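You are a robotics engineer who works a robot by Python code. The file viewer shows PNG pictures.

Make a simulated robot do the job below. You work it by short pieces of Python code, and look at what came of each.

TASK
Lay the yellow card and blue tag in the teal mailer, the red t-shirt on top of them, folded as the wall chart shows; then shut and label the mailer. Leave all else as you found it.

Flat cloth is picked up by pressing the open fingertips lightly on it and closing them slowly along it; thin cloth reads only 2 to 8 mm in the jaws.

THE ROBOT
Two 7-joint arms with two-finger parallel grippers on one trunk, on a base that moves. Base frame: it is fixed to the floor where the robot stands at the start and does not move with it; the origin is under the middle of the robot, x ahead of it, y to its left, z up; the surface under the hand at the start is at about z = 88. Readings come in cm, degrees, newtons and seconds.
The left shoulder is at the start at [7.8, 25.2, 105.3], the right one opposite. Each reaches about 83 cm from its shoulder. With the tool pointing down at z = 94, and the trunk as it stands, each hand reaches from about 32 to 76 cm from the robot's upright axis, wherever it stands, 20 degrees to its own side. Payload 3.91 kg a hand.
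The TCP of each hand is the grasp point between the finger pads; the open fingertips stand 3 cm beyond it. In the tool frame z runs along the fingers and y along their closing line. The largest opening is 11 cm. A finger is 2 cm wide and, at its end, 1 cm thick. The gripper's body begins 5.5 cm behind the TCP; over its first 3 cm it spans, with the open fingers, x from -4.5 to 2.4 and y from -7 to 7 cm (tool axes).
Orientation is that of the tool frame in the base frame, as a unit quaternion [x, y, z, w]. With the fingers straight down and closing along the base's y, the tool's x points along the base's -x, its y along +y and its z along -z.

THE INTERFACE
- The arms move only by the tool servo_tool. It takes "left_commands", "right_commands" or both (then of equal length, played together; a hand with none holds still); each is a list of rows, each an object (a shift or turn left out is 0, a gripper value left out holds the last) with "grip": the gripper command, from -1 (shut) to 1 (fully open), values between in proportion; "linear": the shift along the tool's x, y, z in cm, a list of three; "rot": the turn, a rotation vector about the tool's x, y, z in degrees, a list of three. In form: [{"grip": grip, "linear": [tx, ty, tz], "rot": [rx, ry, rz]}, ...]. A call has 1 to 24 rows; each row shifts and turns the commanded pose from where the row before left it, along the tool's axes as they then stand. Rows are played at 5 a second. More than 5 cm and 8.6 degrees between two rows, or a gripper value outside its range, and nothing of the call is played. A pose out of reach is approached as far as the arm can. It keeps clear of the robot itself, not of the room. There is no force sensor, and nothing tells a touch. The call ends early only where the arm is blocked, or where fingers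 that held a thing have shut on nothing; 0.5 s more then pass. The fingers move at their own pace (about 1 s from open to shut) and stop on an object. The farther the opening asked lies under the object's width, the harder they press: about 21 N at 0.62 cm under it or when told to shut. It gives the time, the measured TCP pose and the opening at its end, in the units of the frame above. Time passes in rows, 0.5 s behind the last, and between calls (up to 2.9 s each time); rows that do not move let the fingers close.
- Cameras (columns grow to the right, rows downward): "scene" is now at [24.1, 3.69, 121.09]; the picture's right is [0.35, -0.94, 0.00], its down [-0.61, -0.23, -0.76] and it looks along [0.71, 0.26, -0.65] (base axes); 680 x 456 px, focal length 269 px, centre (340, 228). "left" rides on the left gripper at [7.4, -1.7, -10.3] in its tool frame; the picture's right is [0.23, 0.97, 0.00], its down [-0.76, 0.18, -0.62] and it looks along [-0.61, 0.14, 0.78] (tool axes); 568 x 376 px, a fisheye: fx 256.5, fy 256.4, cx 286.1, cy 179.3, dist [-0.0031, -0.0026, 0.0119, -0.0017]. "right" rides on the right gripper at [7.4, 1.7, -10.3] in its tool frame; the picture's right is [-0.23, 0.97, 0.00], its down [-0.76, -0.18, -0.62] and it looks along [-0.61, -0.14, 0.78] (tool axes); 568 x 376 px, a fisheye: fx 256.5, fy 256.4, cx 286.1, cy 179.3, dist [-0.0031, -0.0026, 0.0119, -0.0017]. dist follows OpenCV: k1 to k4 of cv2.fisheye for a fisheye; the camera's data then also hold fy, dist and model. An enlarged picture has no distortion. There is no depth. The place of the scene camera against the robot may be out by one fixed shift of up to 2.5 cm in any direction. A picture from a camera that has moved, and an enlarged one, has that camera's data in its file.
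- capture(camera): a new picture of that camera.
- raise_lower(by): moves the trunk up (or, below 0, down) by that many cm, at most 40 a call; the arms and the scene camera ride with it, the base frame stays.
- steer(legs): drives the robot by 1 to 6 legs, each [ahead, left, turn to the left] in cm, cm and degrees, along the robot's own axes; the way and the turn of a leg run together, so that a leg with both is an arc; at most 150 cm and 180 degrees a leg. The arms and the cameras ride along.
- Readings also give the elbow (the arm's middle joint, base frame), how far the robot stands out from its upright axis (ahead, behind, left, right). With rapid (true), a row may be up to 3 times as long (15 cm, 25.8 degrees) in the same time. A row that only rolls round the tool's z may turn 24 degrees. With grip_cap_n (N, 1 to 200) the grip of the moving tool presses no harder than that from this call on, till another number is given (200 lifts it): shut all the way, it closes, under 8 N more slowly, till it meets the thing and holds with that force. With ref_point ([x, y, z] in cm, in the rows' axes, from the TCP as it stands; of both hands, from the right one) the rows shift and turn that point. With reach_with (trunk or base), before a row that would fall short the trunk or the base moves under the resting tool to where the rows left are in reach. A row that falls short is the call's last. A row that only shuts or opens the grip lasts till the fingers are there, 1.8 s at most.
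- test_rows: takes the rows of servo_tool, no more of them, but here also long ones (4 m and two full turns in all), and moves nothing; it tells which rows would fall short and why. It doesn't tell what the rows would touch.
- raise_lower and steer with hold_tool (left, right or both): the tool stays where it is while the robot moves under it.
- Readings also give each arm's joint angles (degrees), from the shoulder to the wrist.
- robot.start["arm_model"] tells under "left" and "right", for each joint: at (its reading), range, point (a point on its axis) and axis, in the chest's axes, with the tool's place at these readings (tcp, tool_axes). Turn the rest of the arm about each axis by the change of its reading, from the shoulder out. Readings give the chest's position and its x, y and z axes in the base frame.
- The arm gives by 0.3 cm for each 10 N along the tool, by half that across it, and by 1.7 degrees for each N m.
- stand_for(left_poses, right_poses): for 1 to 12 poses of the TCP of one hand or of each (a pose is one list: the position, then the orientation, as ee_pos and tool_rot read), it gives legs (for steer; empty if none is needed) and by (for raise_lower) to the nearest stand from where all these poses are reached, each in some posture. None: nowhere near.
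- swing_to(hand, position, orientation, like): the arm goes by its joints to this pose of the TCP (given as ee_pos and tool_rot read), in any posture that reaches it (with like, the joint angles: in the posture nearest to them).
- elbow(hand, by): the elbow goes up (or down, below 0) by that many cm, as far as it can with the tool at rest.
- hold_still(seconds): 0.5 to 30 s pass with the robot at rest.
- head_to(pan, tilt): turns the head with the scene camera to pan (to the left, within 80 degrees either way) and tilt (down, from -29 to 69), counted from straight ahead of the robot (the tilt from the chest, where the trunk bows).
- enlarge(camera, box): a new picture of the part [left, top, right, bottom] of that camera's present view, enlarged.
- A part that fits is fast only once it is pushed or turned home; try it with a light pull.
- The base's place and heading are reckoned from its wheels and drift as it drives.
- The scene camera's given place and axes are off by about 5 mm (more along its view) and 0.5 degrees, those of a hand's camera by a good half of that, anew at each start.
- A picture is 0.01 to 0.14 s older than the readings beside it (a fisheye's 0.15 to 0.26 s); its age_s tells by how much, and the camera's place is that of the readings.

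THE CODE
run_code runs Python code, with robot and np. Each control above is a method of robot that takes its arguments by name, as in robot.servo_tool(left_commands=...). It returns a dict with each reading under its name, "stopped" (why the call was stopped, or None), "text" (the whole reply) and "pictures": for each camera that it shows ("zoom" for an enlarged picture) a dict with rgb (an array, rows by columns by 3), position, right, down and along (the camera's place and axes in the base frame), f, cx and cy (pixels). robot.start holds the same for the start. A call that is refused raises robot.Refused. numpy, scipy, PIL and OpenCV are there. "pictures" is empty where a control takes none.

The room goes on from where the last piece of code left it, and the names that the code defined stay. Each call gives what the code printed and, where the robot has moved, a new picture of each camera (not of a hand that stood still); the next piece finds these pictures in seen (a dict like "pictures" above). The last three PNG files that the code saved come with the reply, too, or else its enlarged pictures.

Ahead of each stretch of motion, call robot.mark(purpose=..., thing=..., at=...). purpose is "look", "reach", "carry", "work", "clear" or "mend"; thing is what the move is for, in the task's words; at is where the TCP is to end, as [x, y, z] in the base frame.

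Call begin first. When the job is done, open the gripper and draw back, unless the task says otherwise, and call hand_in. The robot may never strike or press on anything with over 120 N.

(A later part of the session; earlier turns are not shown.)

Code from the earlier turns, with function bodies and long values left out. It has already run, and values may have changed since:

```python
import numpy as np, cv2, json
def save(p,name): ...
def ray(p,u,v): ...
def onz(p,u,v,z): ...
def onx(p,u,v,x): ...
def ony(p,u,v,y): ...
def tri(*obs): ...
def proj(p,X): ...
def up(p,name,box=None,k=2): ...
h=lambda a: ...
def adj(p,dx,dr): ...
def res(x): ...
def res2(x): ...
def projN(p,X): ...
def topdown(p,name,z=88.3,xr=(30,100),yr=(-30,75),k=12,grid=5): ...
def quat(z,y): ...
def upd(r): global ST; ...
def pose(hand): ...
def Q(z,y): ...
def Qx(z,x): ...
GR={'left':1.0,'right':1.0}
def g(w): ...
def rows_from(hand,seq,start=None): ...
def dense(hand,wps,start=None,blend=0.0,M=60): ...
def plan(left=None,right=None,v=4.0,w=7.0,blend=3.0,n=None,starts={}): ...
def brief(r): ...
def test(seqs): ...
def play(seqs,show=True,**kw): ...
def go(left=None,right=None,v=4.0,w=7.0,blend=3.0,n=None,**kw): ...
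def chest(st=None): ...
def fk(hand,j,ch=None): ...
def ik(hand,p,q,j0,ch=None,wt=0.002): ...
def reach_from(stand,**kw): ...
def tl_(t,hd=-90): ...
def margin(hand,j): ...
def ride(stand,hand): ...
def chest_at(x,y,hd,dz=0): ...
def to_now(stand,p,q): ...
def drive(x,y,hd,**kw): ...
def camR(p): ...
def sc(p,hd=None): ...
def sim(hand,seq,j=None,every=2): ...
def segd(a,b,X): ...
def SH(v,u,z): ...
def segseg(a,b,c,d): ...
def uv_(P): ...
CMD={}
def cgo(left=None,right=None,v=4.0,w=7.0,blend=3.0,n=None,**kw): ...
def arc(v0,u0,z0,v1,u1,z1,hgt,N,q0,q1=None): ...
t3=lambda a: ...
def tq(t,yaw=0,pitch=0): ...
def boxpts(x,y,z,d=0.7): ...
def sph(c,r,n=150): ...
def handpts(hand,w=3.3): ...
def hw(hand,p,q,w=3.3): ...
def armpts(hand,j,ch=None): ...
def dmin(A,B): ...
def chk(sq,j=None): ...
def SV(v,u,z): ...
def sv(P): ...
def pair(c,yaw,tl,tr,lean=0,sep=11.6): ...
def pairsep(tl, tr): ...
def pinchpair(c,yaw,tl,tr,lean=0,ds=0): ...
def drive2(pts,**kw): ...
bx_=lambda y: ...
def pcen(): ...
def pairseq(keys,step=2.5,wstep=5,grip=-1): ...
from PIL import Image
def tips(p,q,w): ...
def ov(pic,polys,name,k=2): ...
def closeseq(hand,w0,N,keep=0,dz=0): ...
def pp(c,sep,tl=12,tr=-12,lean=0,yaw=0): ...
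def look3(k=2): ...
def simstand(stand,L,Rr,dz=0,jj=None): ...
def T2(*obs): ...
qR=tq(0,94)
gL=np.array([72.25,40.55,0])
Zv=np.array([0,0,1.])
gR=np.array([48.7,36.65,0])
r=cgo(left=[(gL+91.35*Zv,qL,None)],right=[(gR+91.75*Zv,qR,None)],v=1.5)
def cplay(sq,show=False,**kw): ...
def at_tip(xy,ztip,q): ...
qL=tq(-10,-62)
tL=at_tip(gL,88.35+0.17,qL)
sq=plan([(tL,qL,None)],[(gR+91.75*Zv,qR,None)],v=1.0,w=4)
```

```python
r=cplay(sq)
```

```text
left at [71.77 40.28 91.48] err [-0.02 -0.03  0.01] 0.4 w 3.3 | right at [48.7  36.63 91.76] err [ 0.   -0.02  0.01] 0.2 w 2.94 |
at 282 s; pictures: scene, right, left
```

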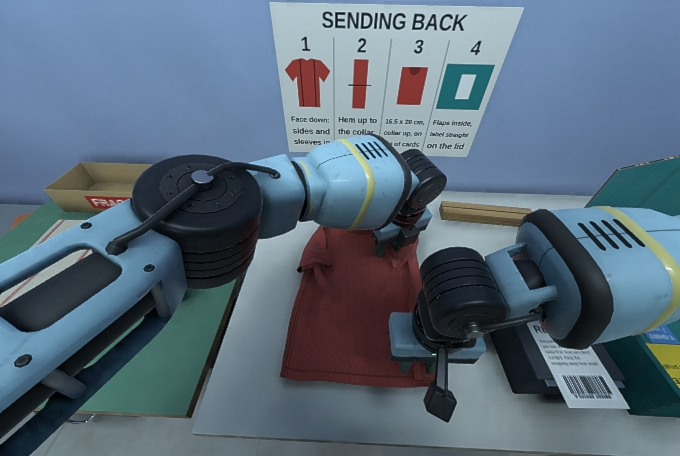

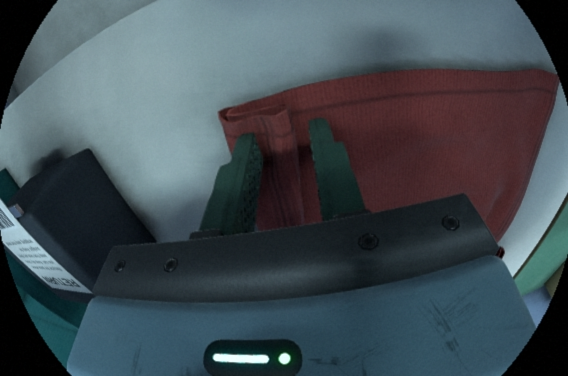

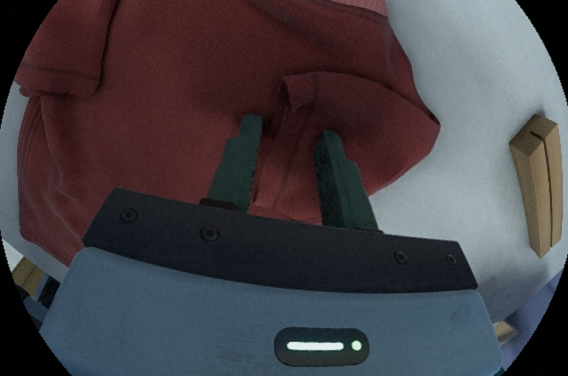

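```python
robot.mark(purpose='work',thing='red t-shirt, fold the right side in',at=[72,46.5,92])
def closeseq(hand,w0,N,keep=0,dz=0):
    p,q=CMD[hand];ws=list(np.linspace(w0,1.3,N+1)[1:])+[0.4,0.4];out=[]
    for i,w in enumerate(ws):
        out.append((p+q.apply([0,keep*(w0-w)/2,0])+np.array([0,0,dz]),q,g(w) if i<N else -1))
    return out
sq={'left':closeseq('left',3.3,5,+1,-0.12),'right':closeseq('right',2.95,5,-1,-0.12)}
r=cplay(sq)
P=look3()
```

```text
left at [72.43 38.98 91.41] err [-0.04 -0.05  0.06] 0.4 w 0.42 | right at [48.71 35.4  91.72] err [-0.08  0.02  0.09] 0.2 w 0.31 |
at 284 s; pictures: scene, right, left, s.png, l.png, r.png
```

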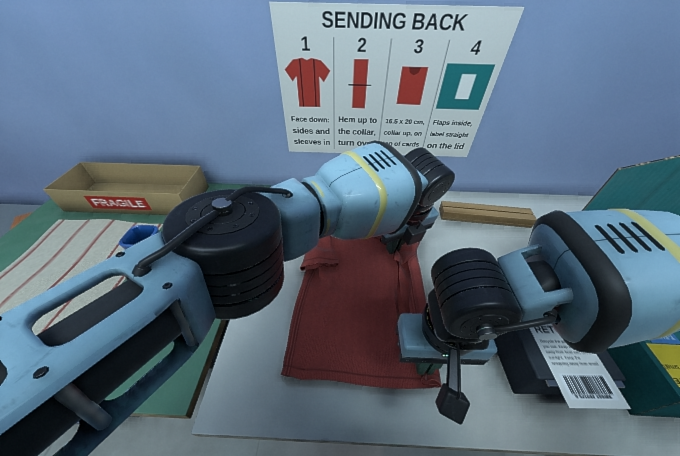

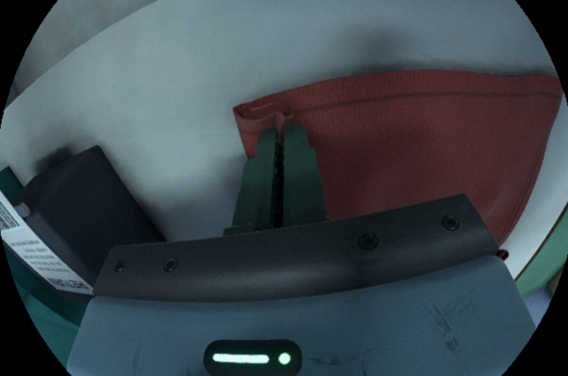

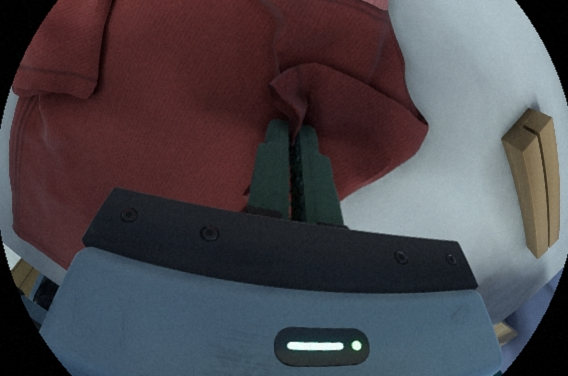

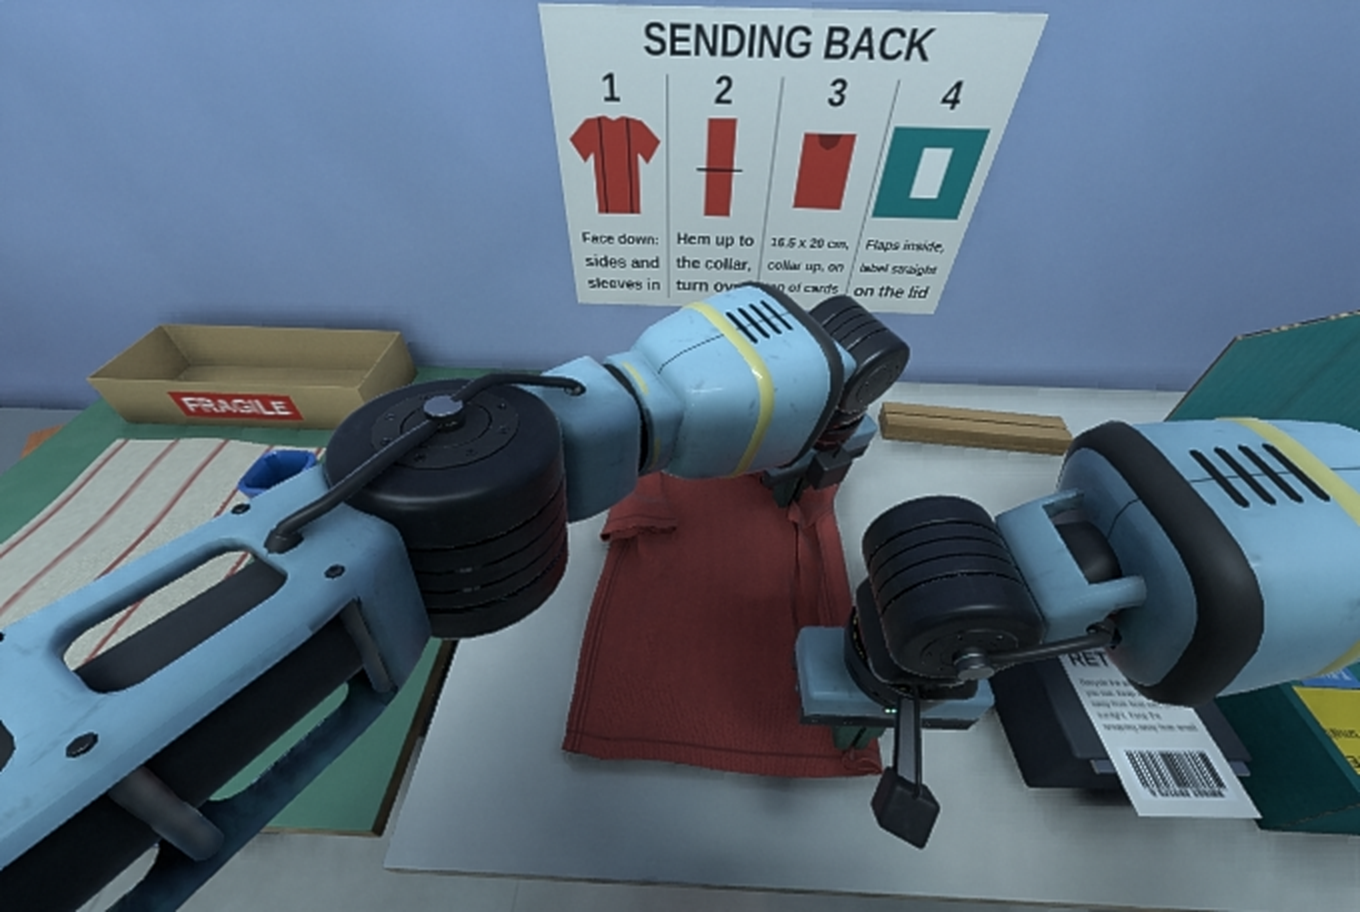

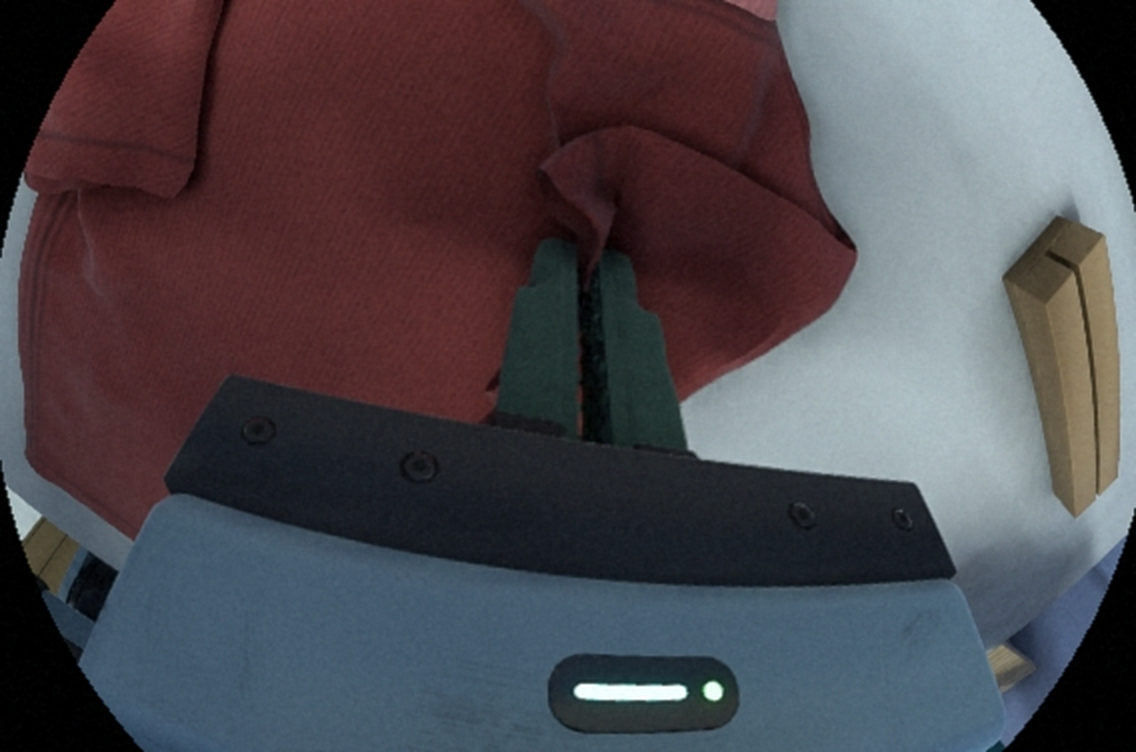

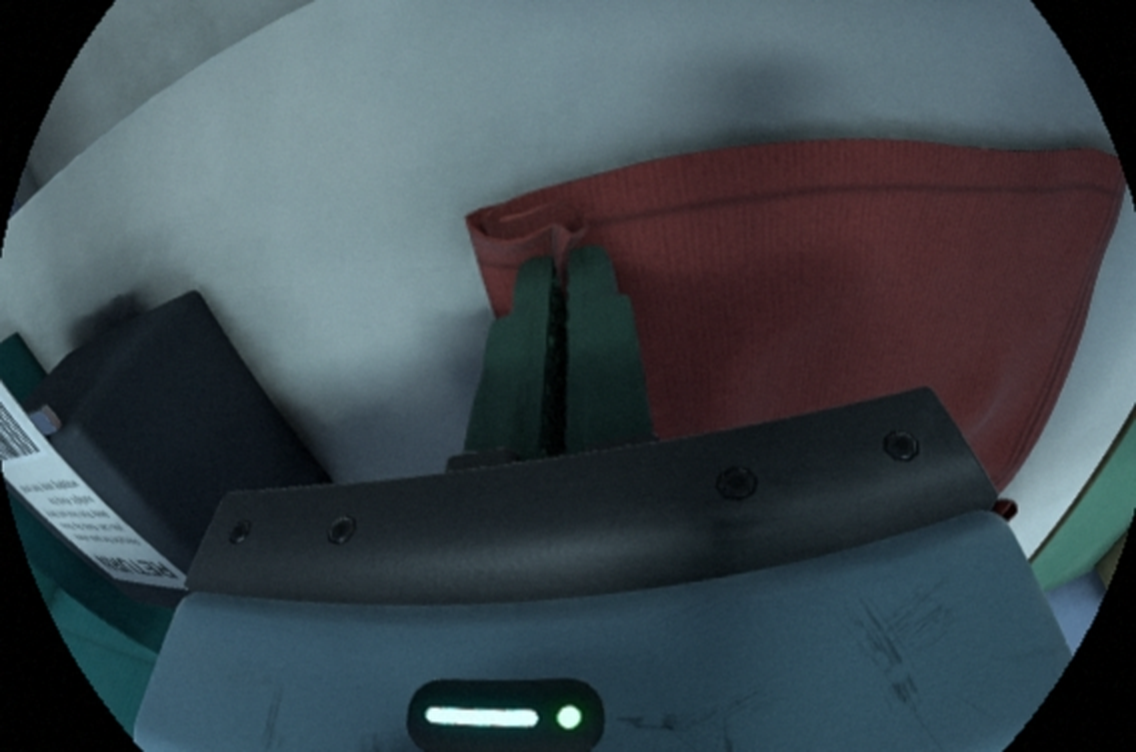

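```python
pl0,ql0=CMD['left'];pr0,qr0=CMD['right']
sq=plan([(pl0+[0,0.3,3.3],ql0,-1)],[(pr0+[0,0.3,2.2],qr0,-1)],v=1.2);test(sq)
r=cplay(sq)
P=look3()
z=robot.enlarge(camera='scene',box=[280,215,460,395])['pictures']['zoom'];up(z,'s.png',k=2)
```

```text
TEST 4 rows: every row is in reach
 left at [72.48 39.35 94.6 ] err [ 0.01  0.02 -0.05] 0.3 w 0.42 | right at [48.75 35.62 93.85] err [-0.04 -0.06  0.02] 0.2 w 0.31 |
at 285 s; pictures: scene, right, left, l.png, r.png, s.png
```

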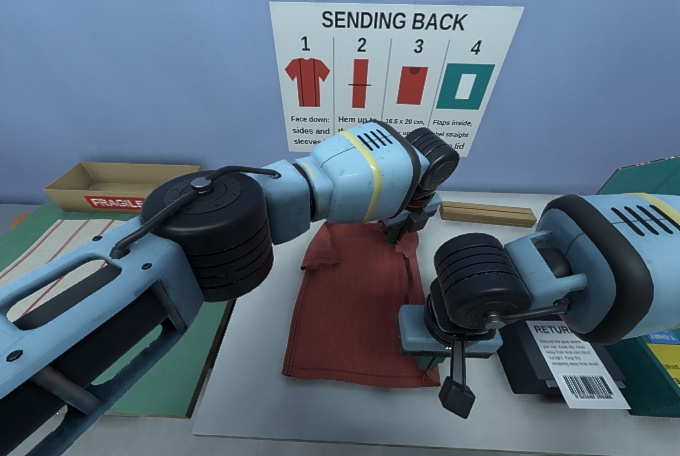

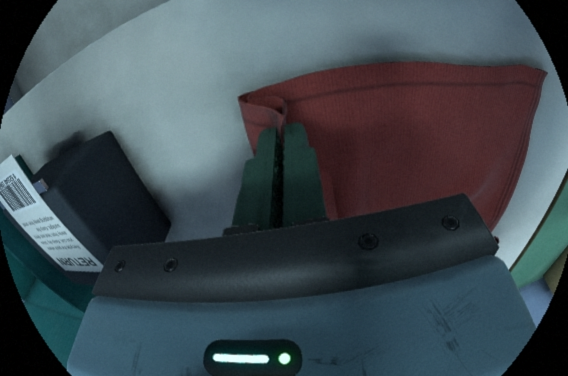

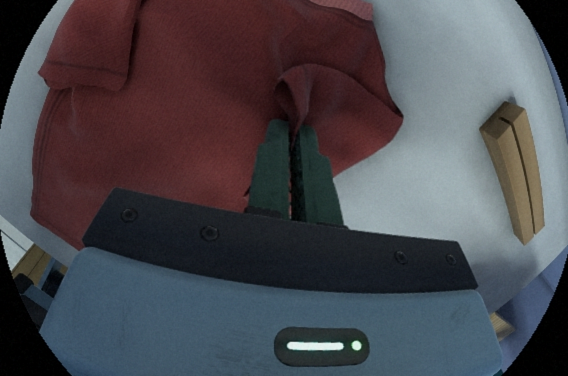

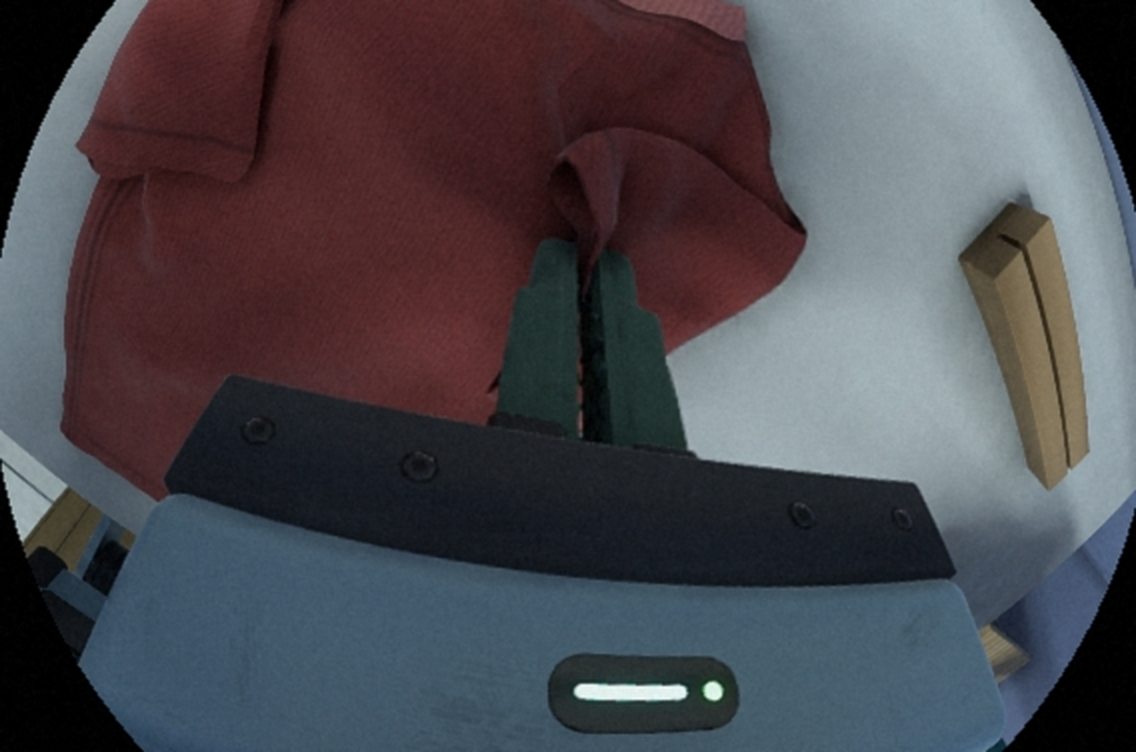

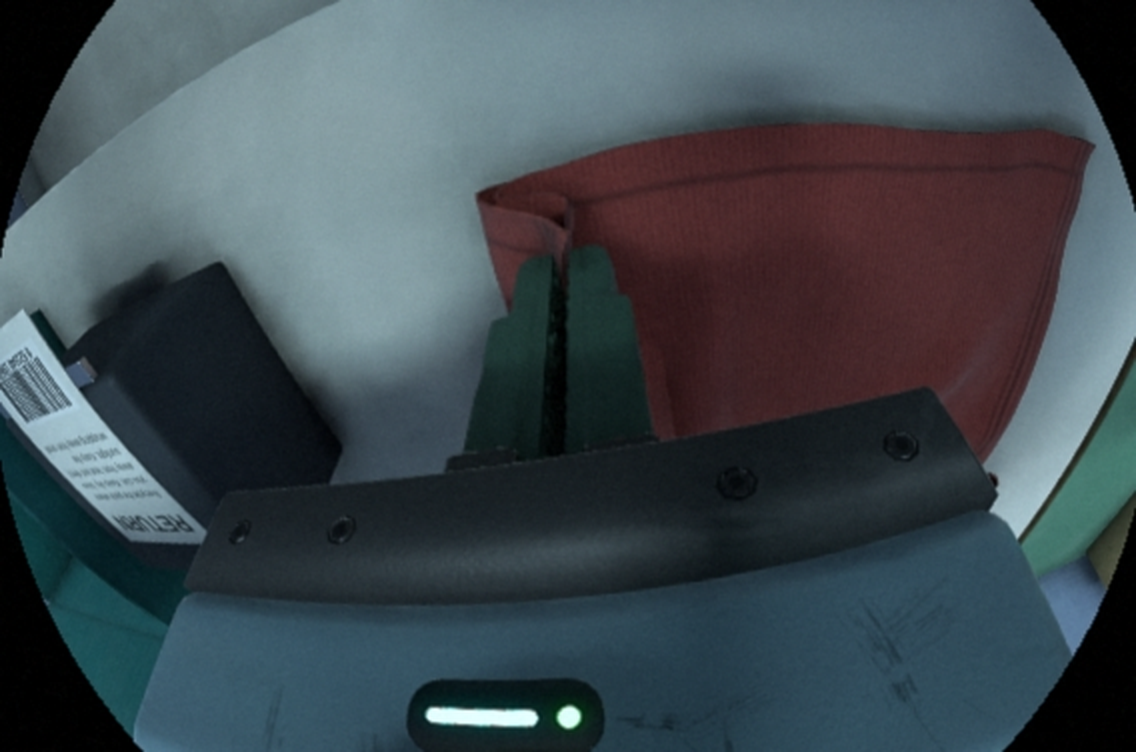

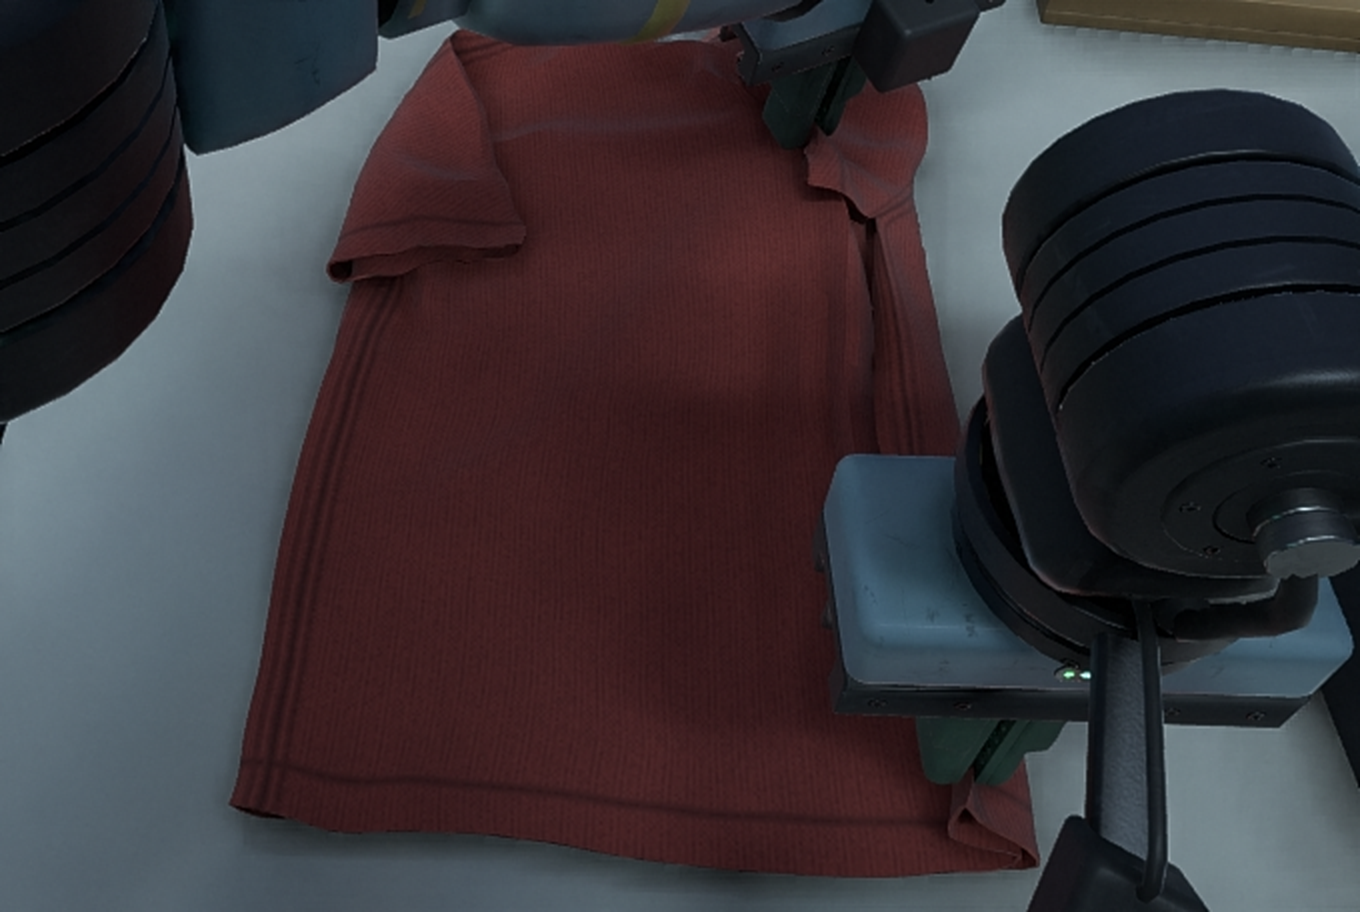

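```python
def LT(x,y,hh,yaw): q=tq(-10,yaw);return (at_tip((x,y),88.42+hh,q),q,-1)
L=[LT(72.3,40.5,7.3,-57),LT(71.5,43.7,6.0,-51),LT(70.9,45.9,3.2,-46),LT(70.6,46.8,0.5,-43)]
Rr=[([48.7,36.3,91.65+3.3],qR,-1),([48.6,37.8,91.65+2.9],qR,-1),([48.5,39.0,91.65+1.7],qR,-1),([48.4,39.6,91.65+0.45],qR,-1)]
sq=plan(L,Rr,v=1.5,w=5,blend=1.0,starts=dict(CMD));test(sq)
r=cplay(sq)
P=look3()
z=robot.enlarge(camera='scene',box=[255,195,465,405])['pictures']['zoom'];Z=sc(z)
topdown(Z,'s.png',z=88.6,xr=(40,86),yr=(26,66),k=20)
```

```text
TEST 11 rows: every row is in reach
 left at [70.33 46.41 91.89] err [ 0.09 -0.01  0.02] 0.5 w 0.42 | right at [48.39 39.58 92.12] err [-0.01 -0.02  0.02] 0.2 w 0.31 |
at 288 s; pictures: scene, right, left, l.png, r.png, s.png
```

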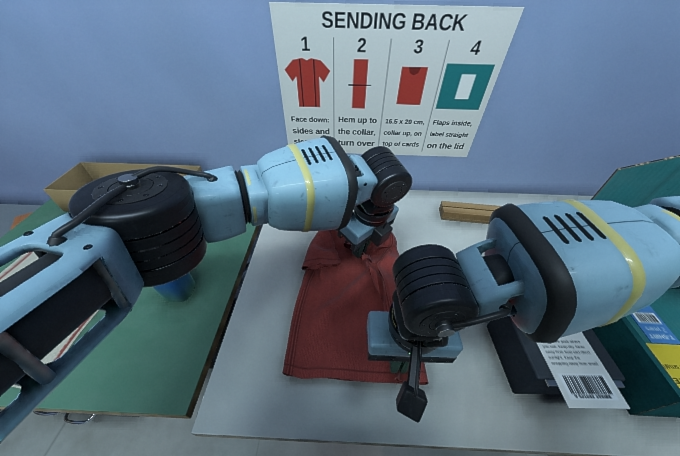

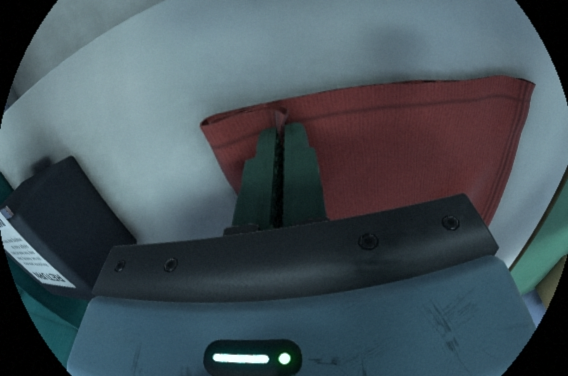

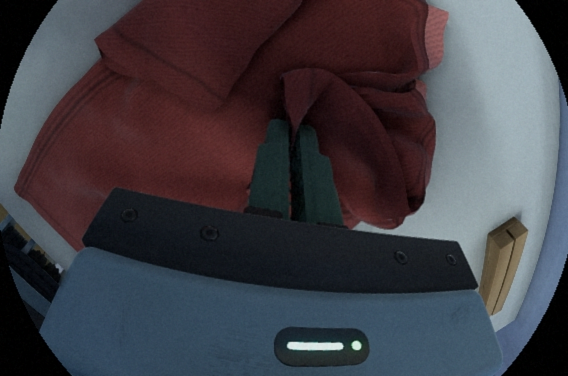

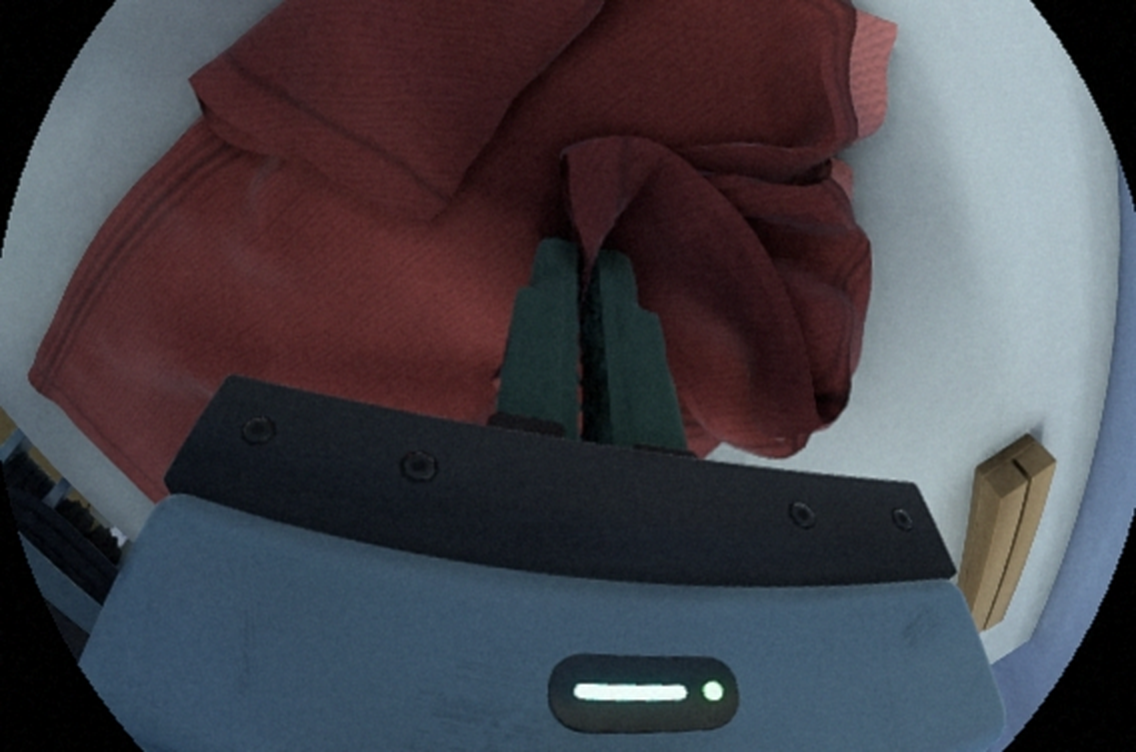

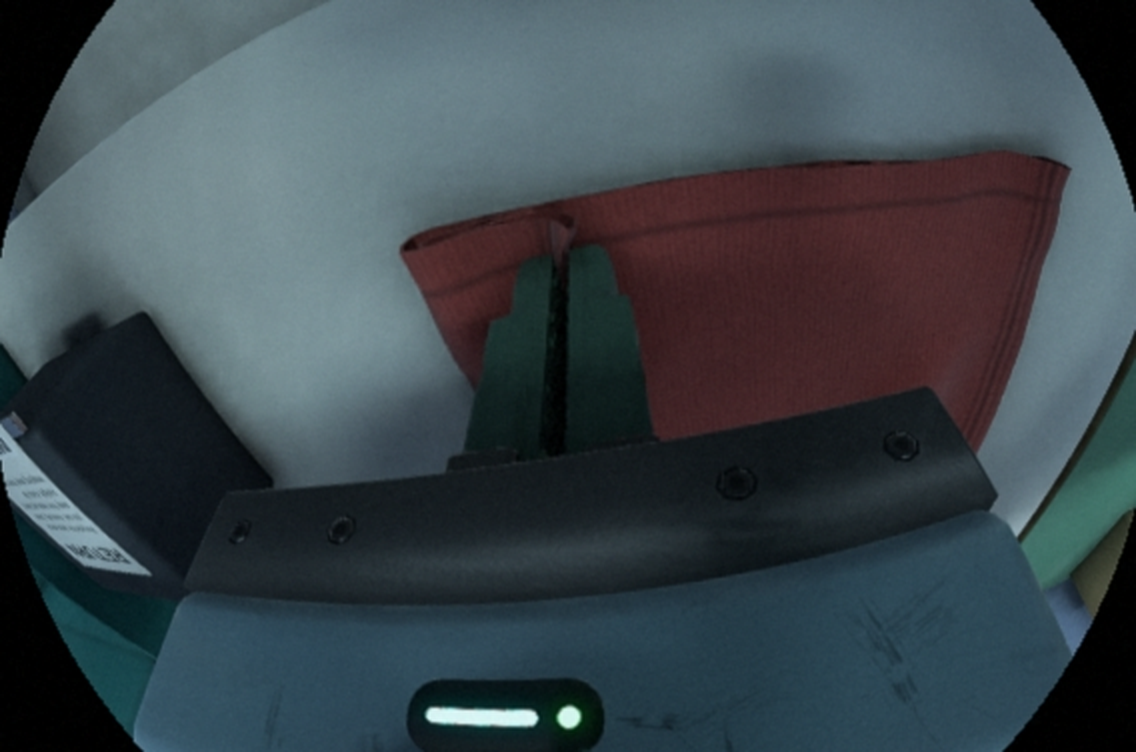

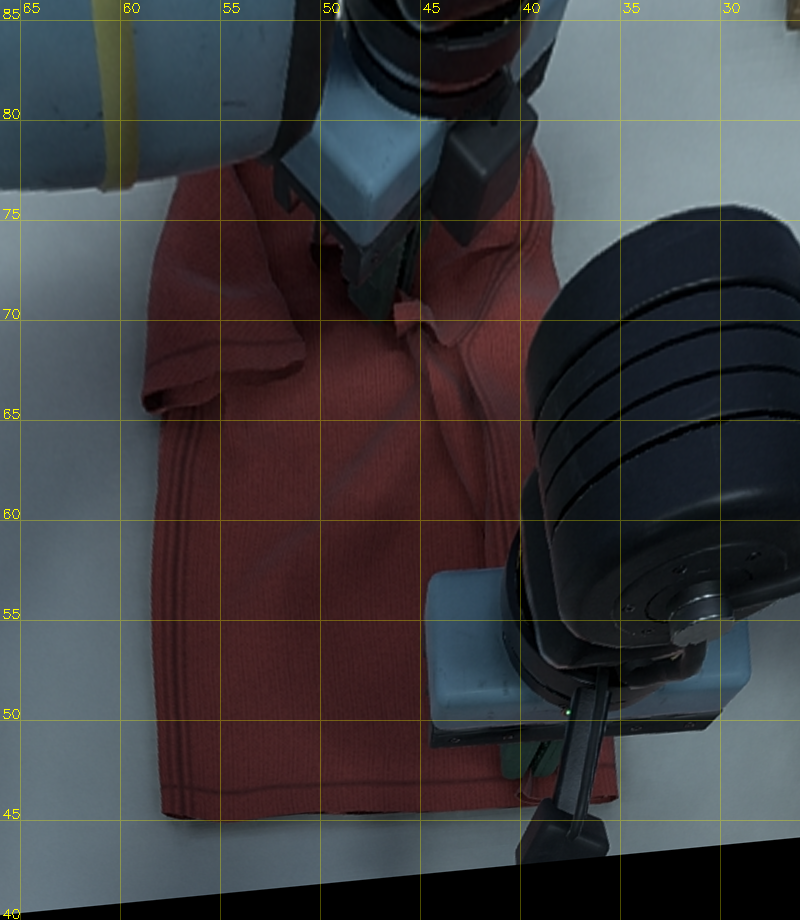

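```python
zl=robot.enlarge(camera='left',box=[240,0,480,240])['pictures']['zoom'];up(zl,'l.png',k=2)
z2=robot.enlarge(camera='scene',box=[320,225,420,325])['pictures']['zoom'];up(z2,'s.png',k=2)
topdown(P['left'],'t.png',z=88.6,xr=(60,88),yr=(30,62),k=28)
```

```text
at 288 s; pictures: l.png, s.png, t.png
```

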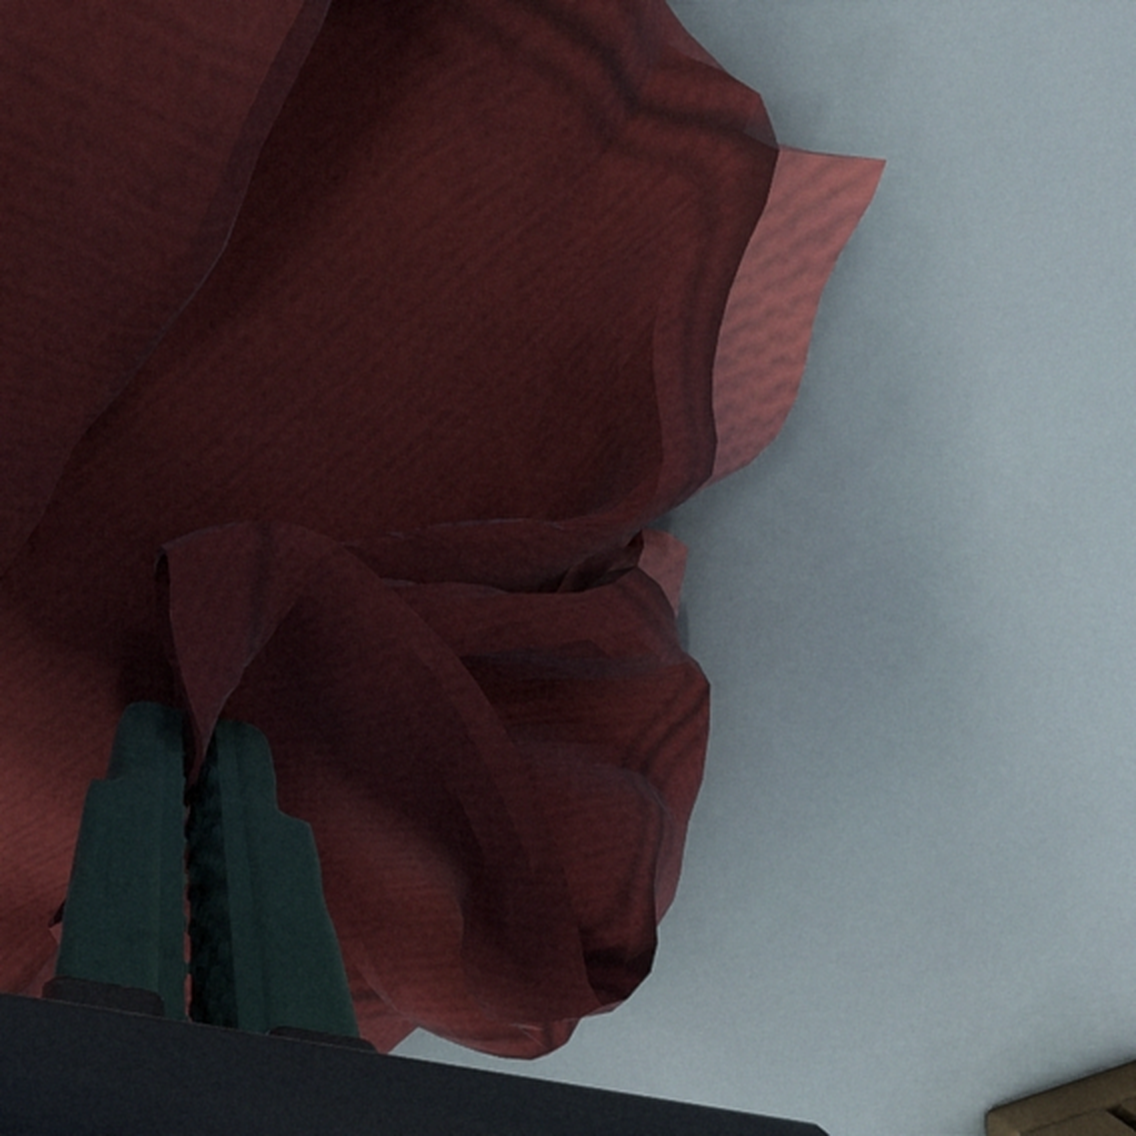

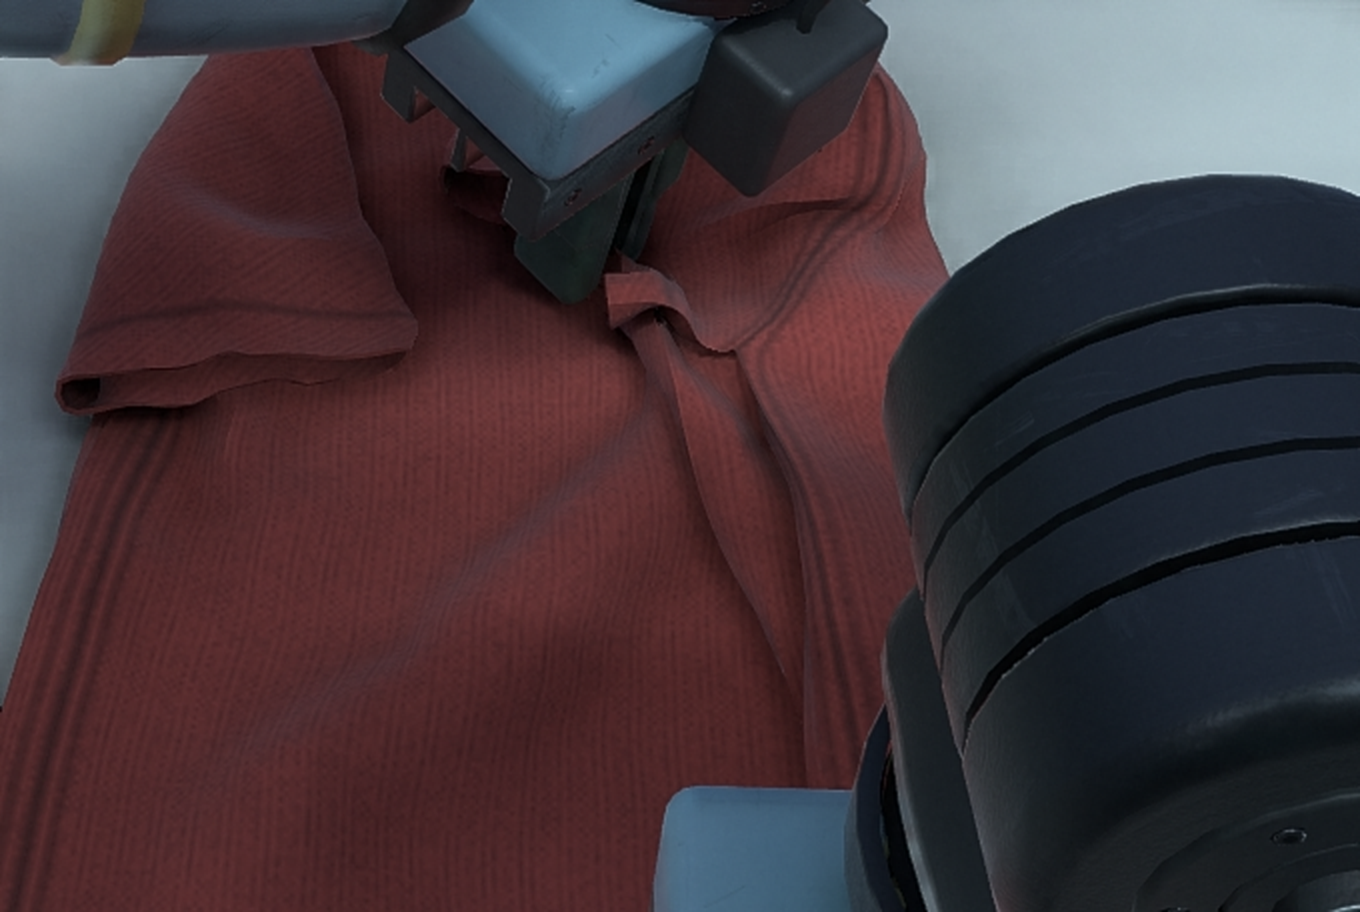

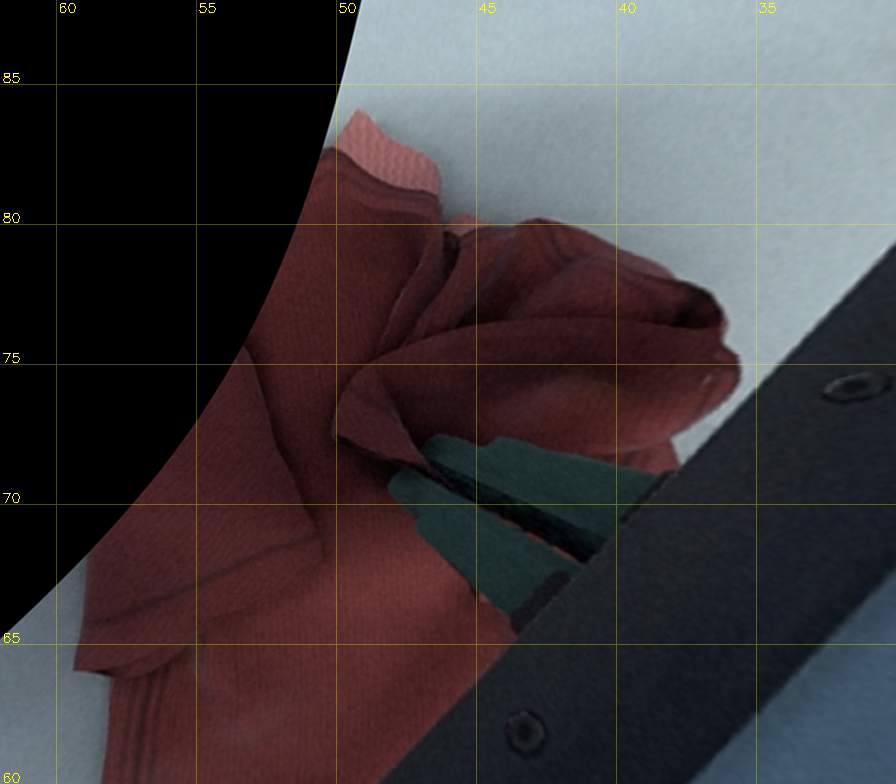

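```python
robot.mark(purpose='mend',thing='red t-shirt, take the right sleeve alone',at=[70.3,46.4,92.8])
p,q=CMD['left']
sq={'left':[(p,q,g(1.6)),(p,q,g(2.6)),(p+[0,0,0.5],q,g(3.2)),(p+[0,0,1.0],q,g(3.2))]}
r=cplay(sq)
P=look3()
zl=robot.enlarge(camera='left',box=[200,0,440,240])['pictures']['zoom'];up(zl,'r.png',k=2)
z2=robot.enlarge(camera='scene',box=[320,225,420,325])['pictures']['zoom'];up(z2,'s.png',k=2)
```

```text
left at [70.28 46.45 92.81] err [ 0.04  0.03 -0.06] 0.3 w 3.21 |
at 294 s; pictures: scene, left, l.png, r.png, s.png
```

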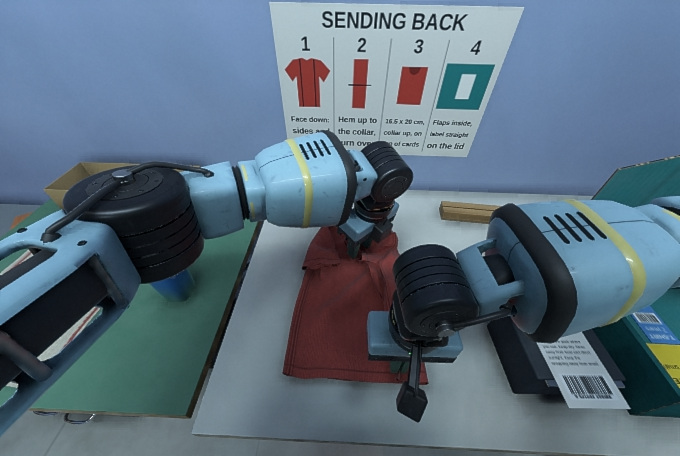

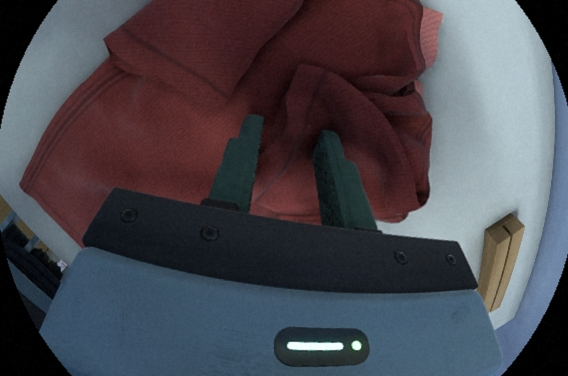

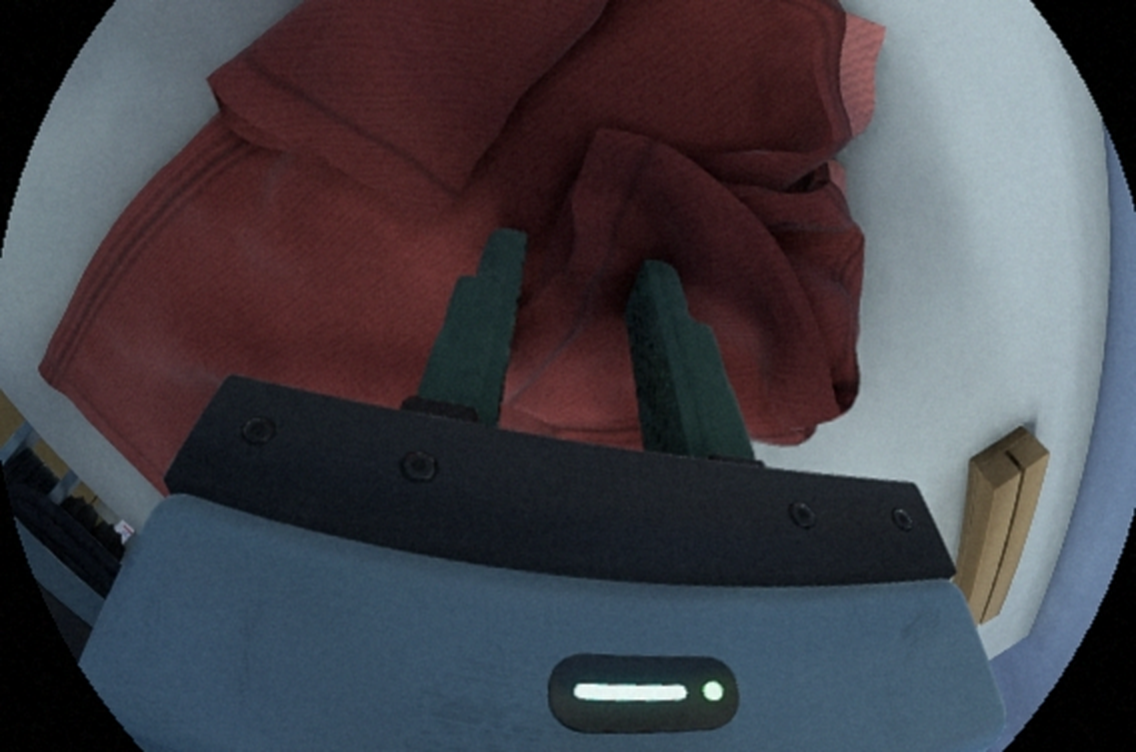

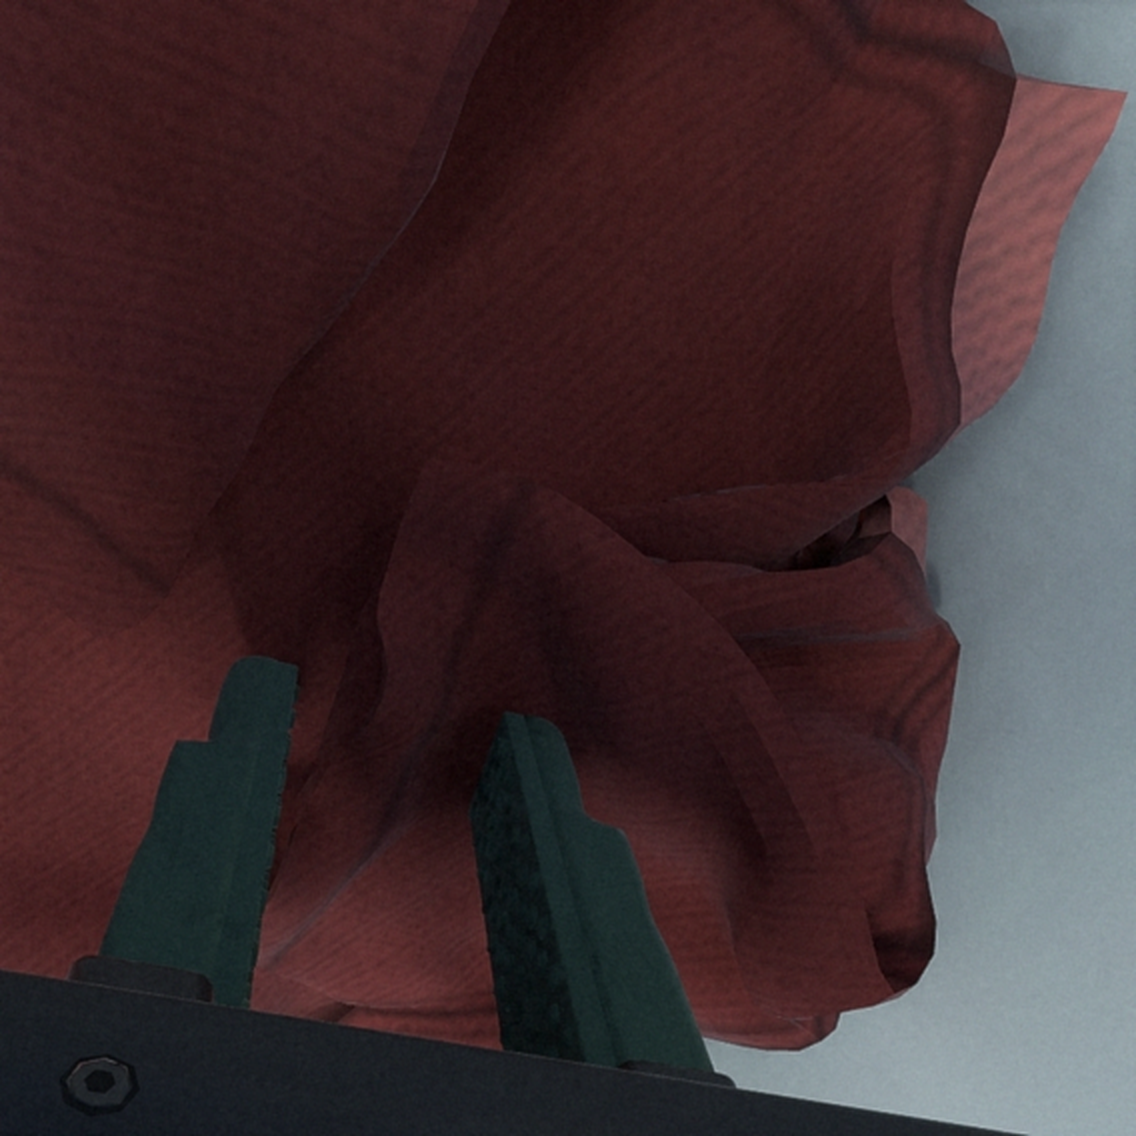

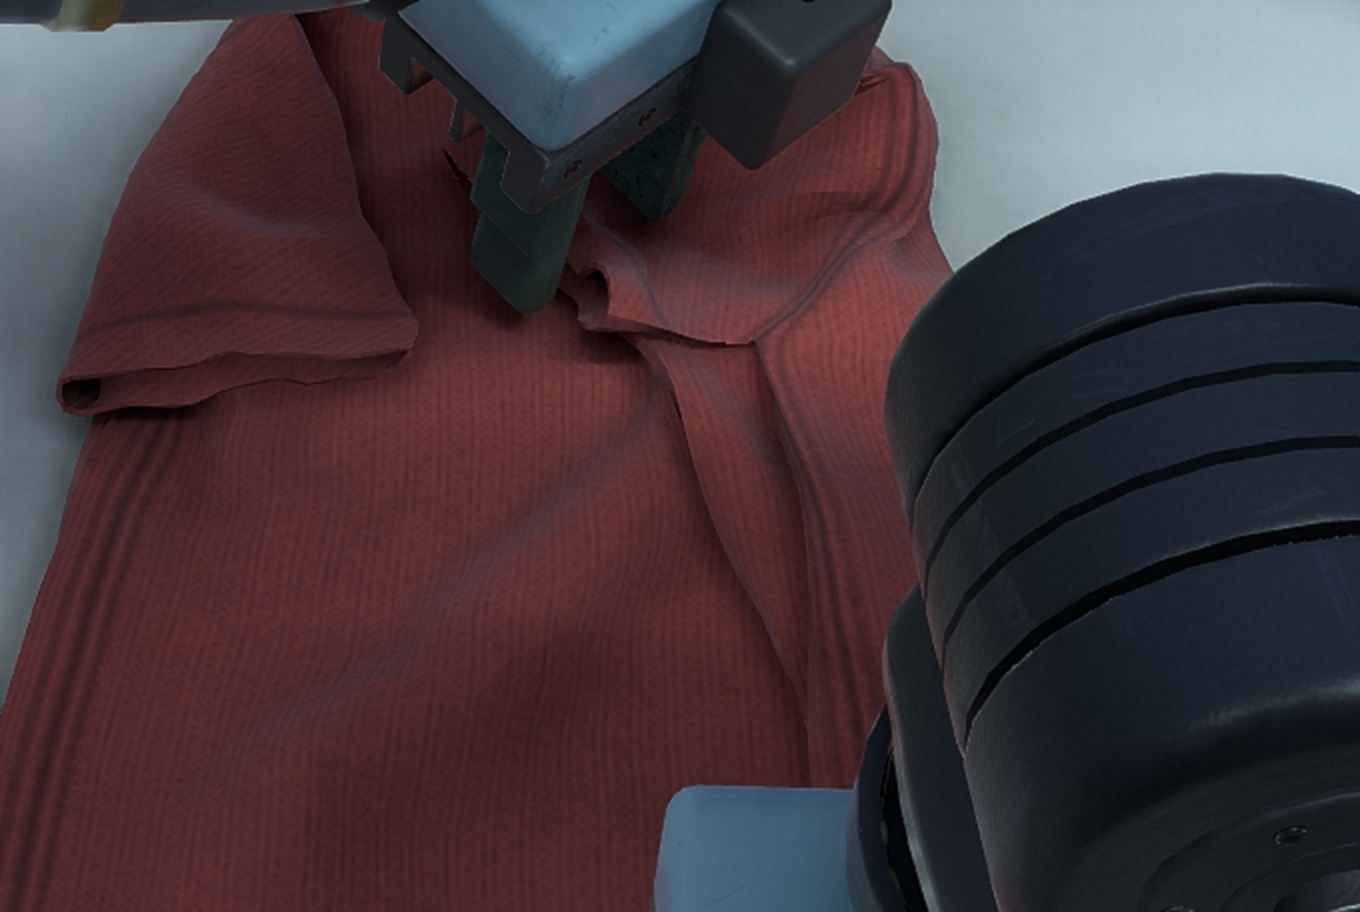

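```python
Z2=sc(z2)
print('tip',T2((Z2,(446,150)),(zl,(428,460))))
print('tip2',T2((Z2,(446,150)),(P['left'],(598,130))))
print('Lsl low',T2((Z2,(415,350)),(P['left'],(447,205))))
print('Lsl tip',T2((Z2,(58,385)),(P['left'],(207,79))))
print('armpit',T2((Z2,(757,343)),(zl,(345,1005))))
for zz in(89,89.5,90,90.5,91):print(zz,onz(zl,*h((428,460)),zz).round(2),onz(zl,*h((378,610)),zz).round(2),onz(zl,*h((530,483)),zz).round(2),onz(zl,*h((645,555)),zz).round(2),onz(Z2,*h((590,270)),zz).round(2))
im=np.clip(zl['rgb'].astype(float)*2.2,0,255).astype(np.uint8);Image.fromarray(im).resize((1136,1136),Image.LANCZOS).save('l.png')
z3=robot.enlarge(camera='scene',box=[340,228,390,272])['pictures']['zoom'];im=np.clip(z3['rgb'].astype(float)*1.7,0,255).astype(np.uint8);Image.fromarray(im).resize((1360,912),Image.LANCZOS).save('s.png')
```

```text
tip (array([73.6 , 50.33, 89.52]), [0.12, 0.12])
tip2 (array([73.55, 50.34, 89.58]), [0.11, 0.11])
Lsl low (array([68.34, 50.64, 88.12]), [0.09, 0.09])
Lsl tip (array([64.96, 58.56, 90.14]), [0.04, 0.04])
armpit (array([67.61, 42.82, 90.37]), [0.03, 0.03])
89 [73.65 50.16 89.  ] [71.83 48.6  89.  ] [74.89 49.05 89.  ] [76.06 47.1  89.  ] [70.5  46.69 89.  ]
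89.5 [73.63 50.21 89.5 ] [71.87 48.7  89.5 ] [74.82 49.14 89.5 ] [75.95 47.25 89.5 ] [70.08 46.71 89.5 ]
90 [73.6  50.26 90.  ] [71.9 48.8 90. ] [74.75 49.23 90.  ] [75.85 47.4  90.  ] [69.66 46.72 90.  ]
90.5 [73.58 50.31 90.5 ] [71.94 48.9  90.5 ] [74.69 49.31 90.5 ] [75.75 47.55 90.5 ] [69.24 46.74 90.5 ]
91 [73.55 50.36 91.  ] [71.97 49.01 91.  ] [74.62 49.4  91.  ] [75.64 47.7  91.  ] [68.82 46.75 91.  ]
at 294 s; pictures: l.png, s.png
```

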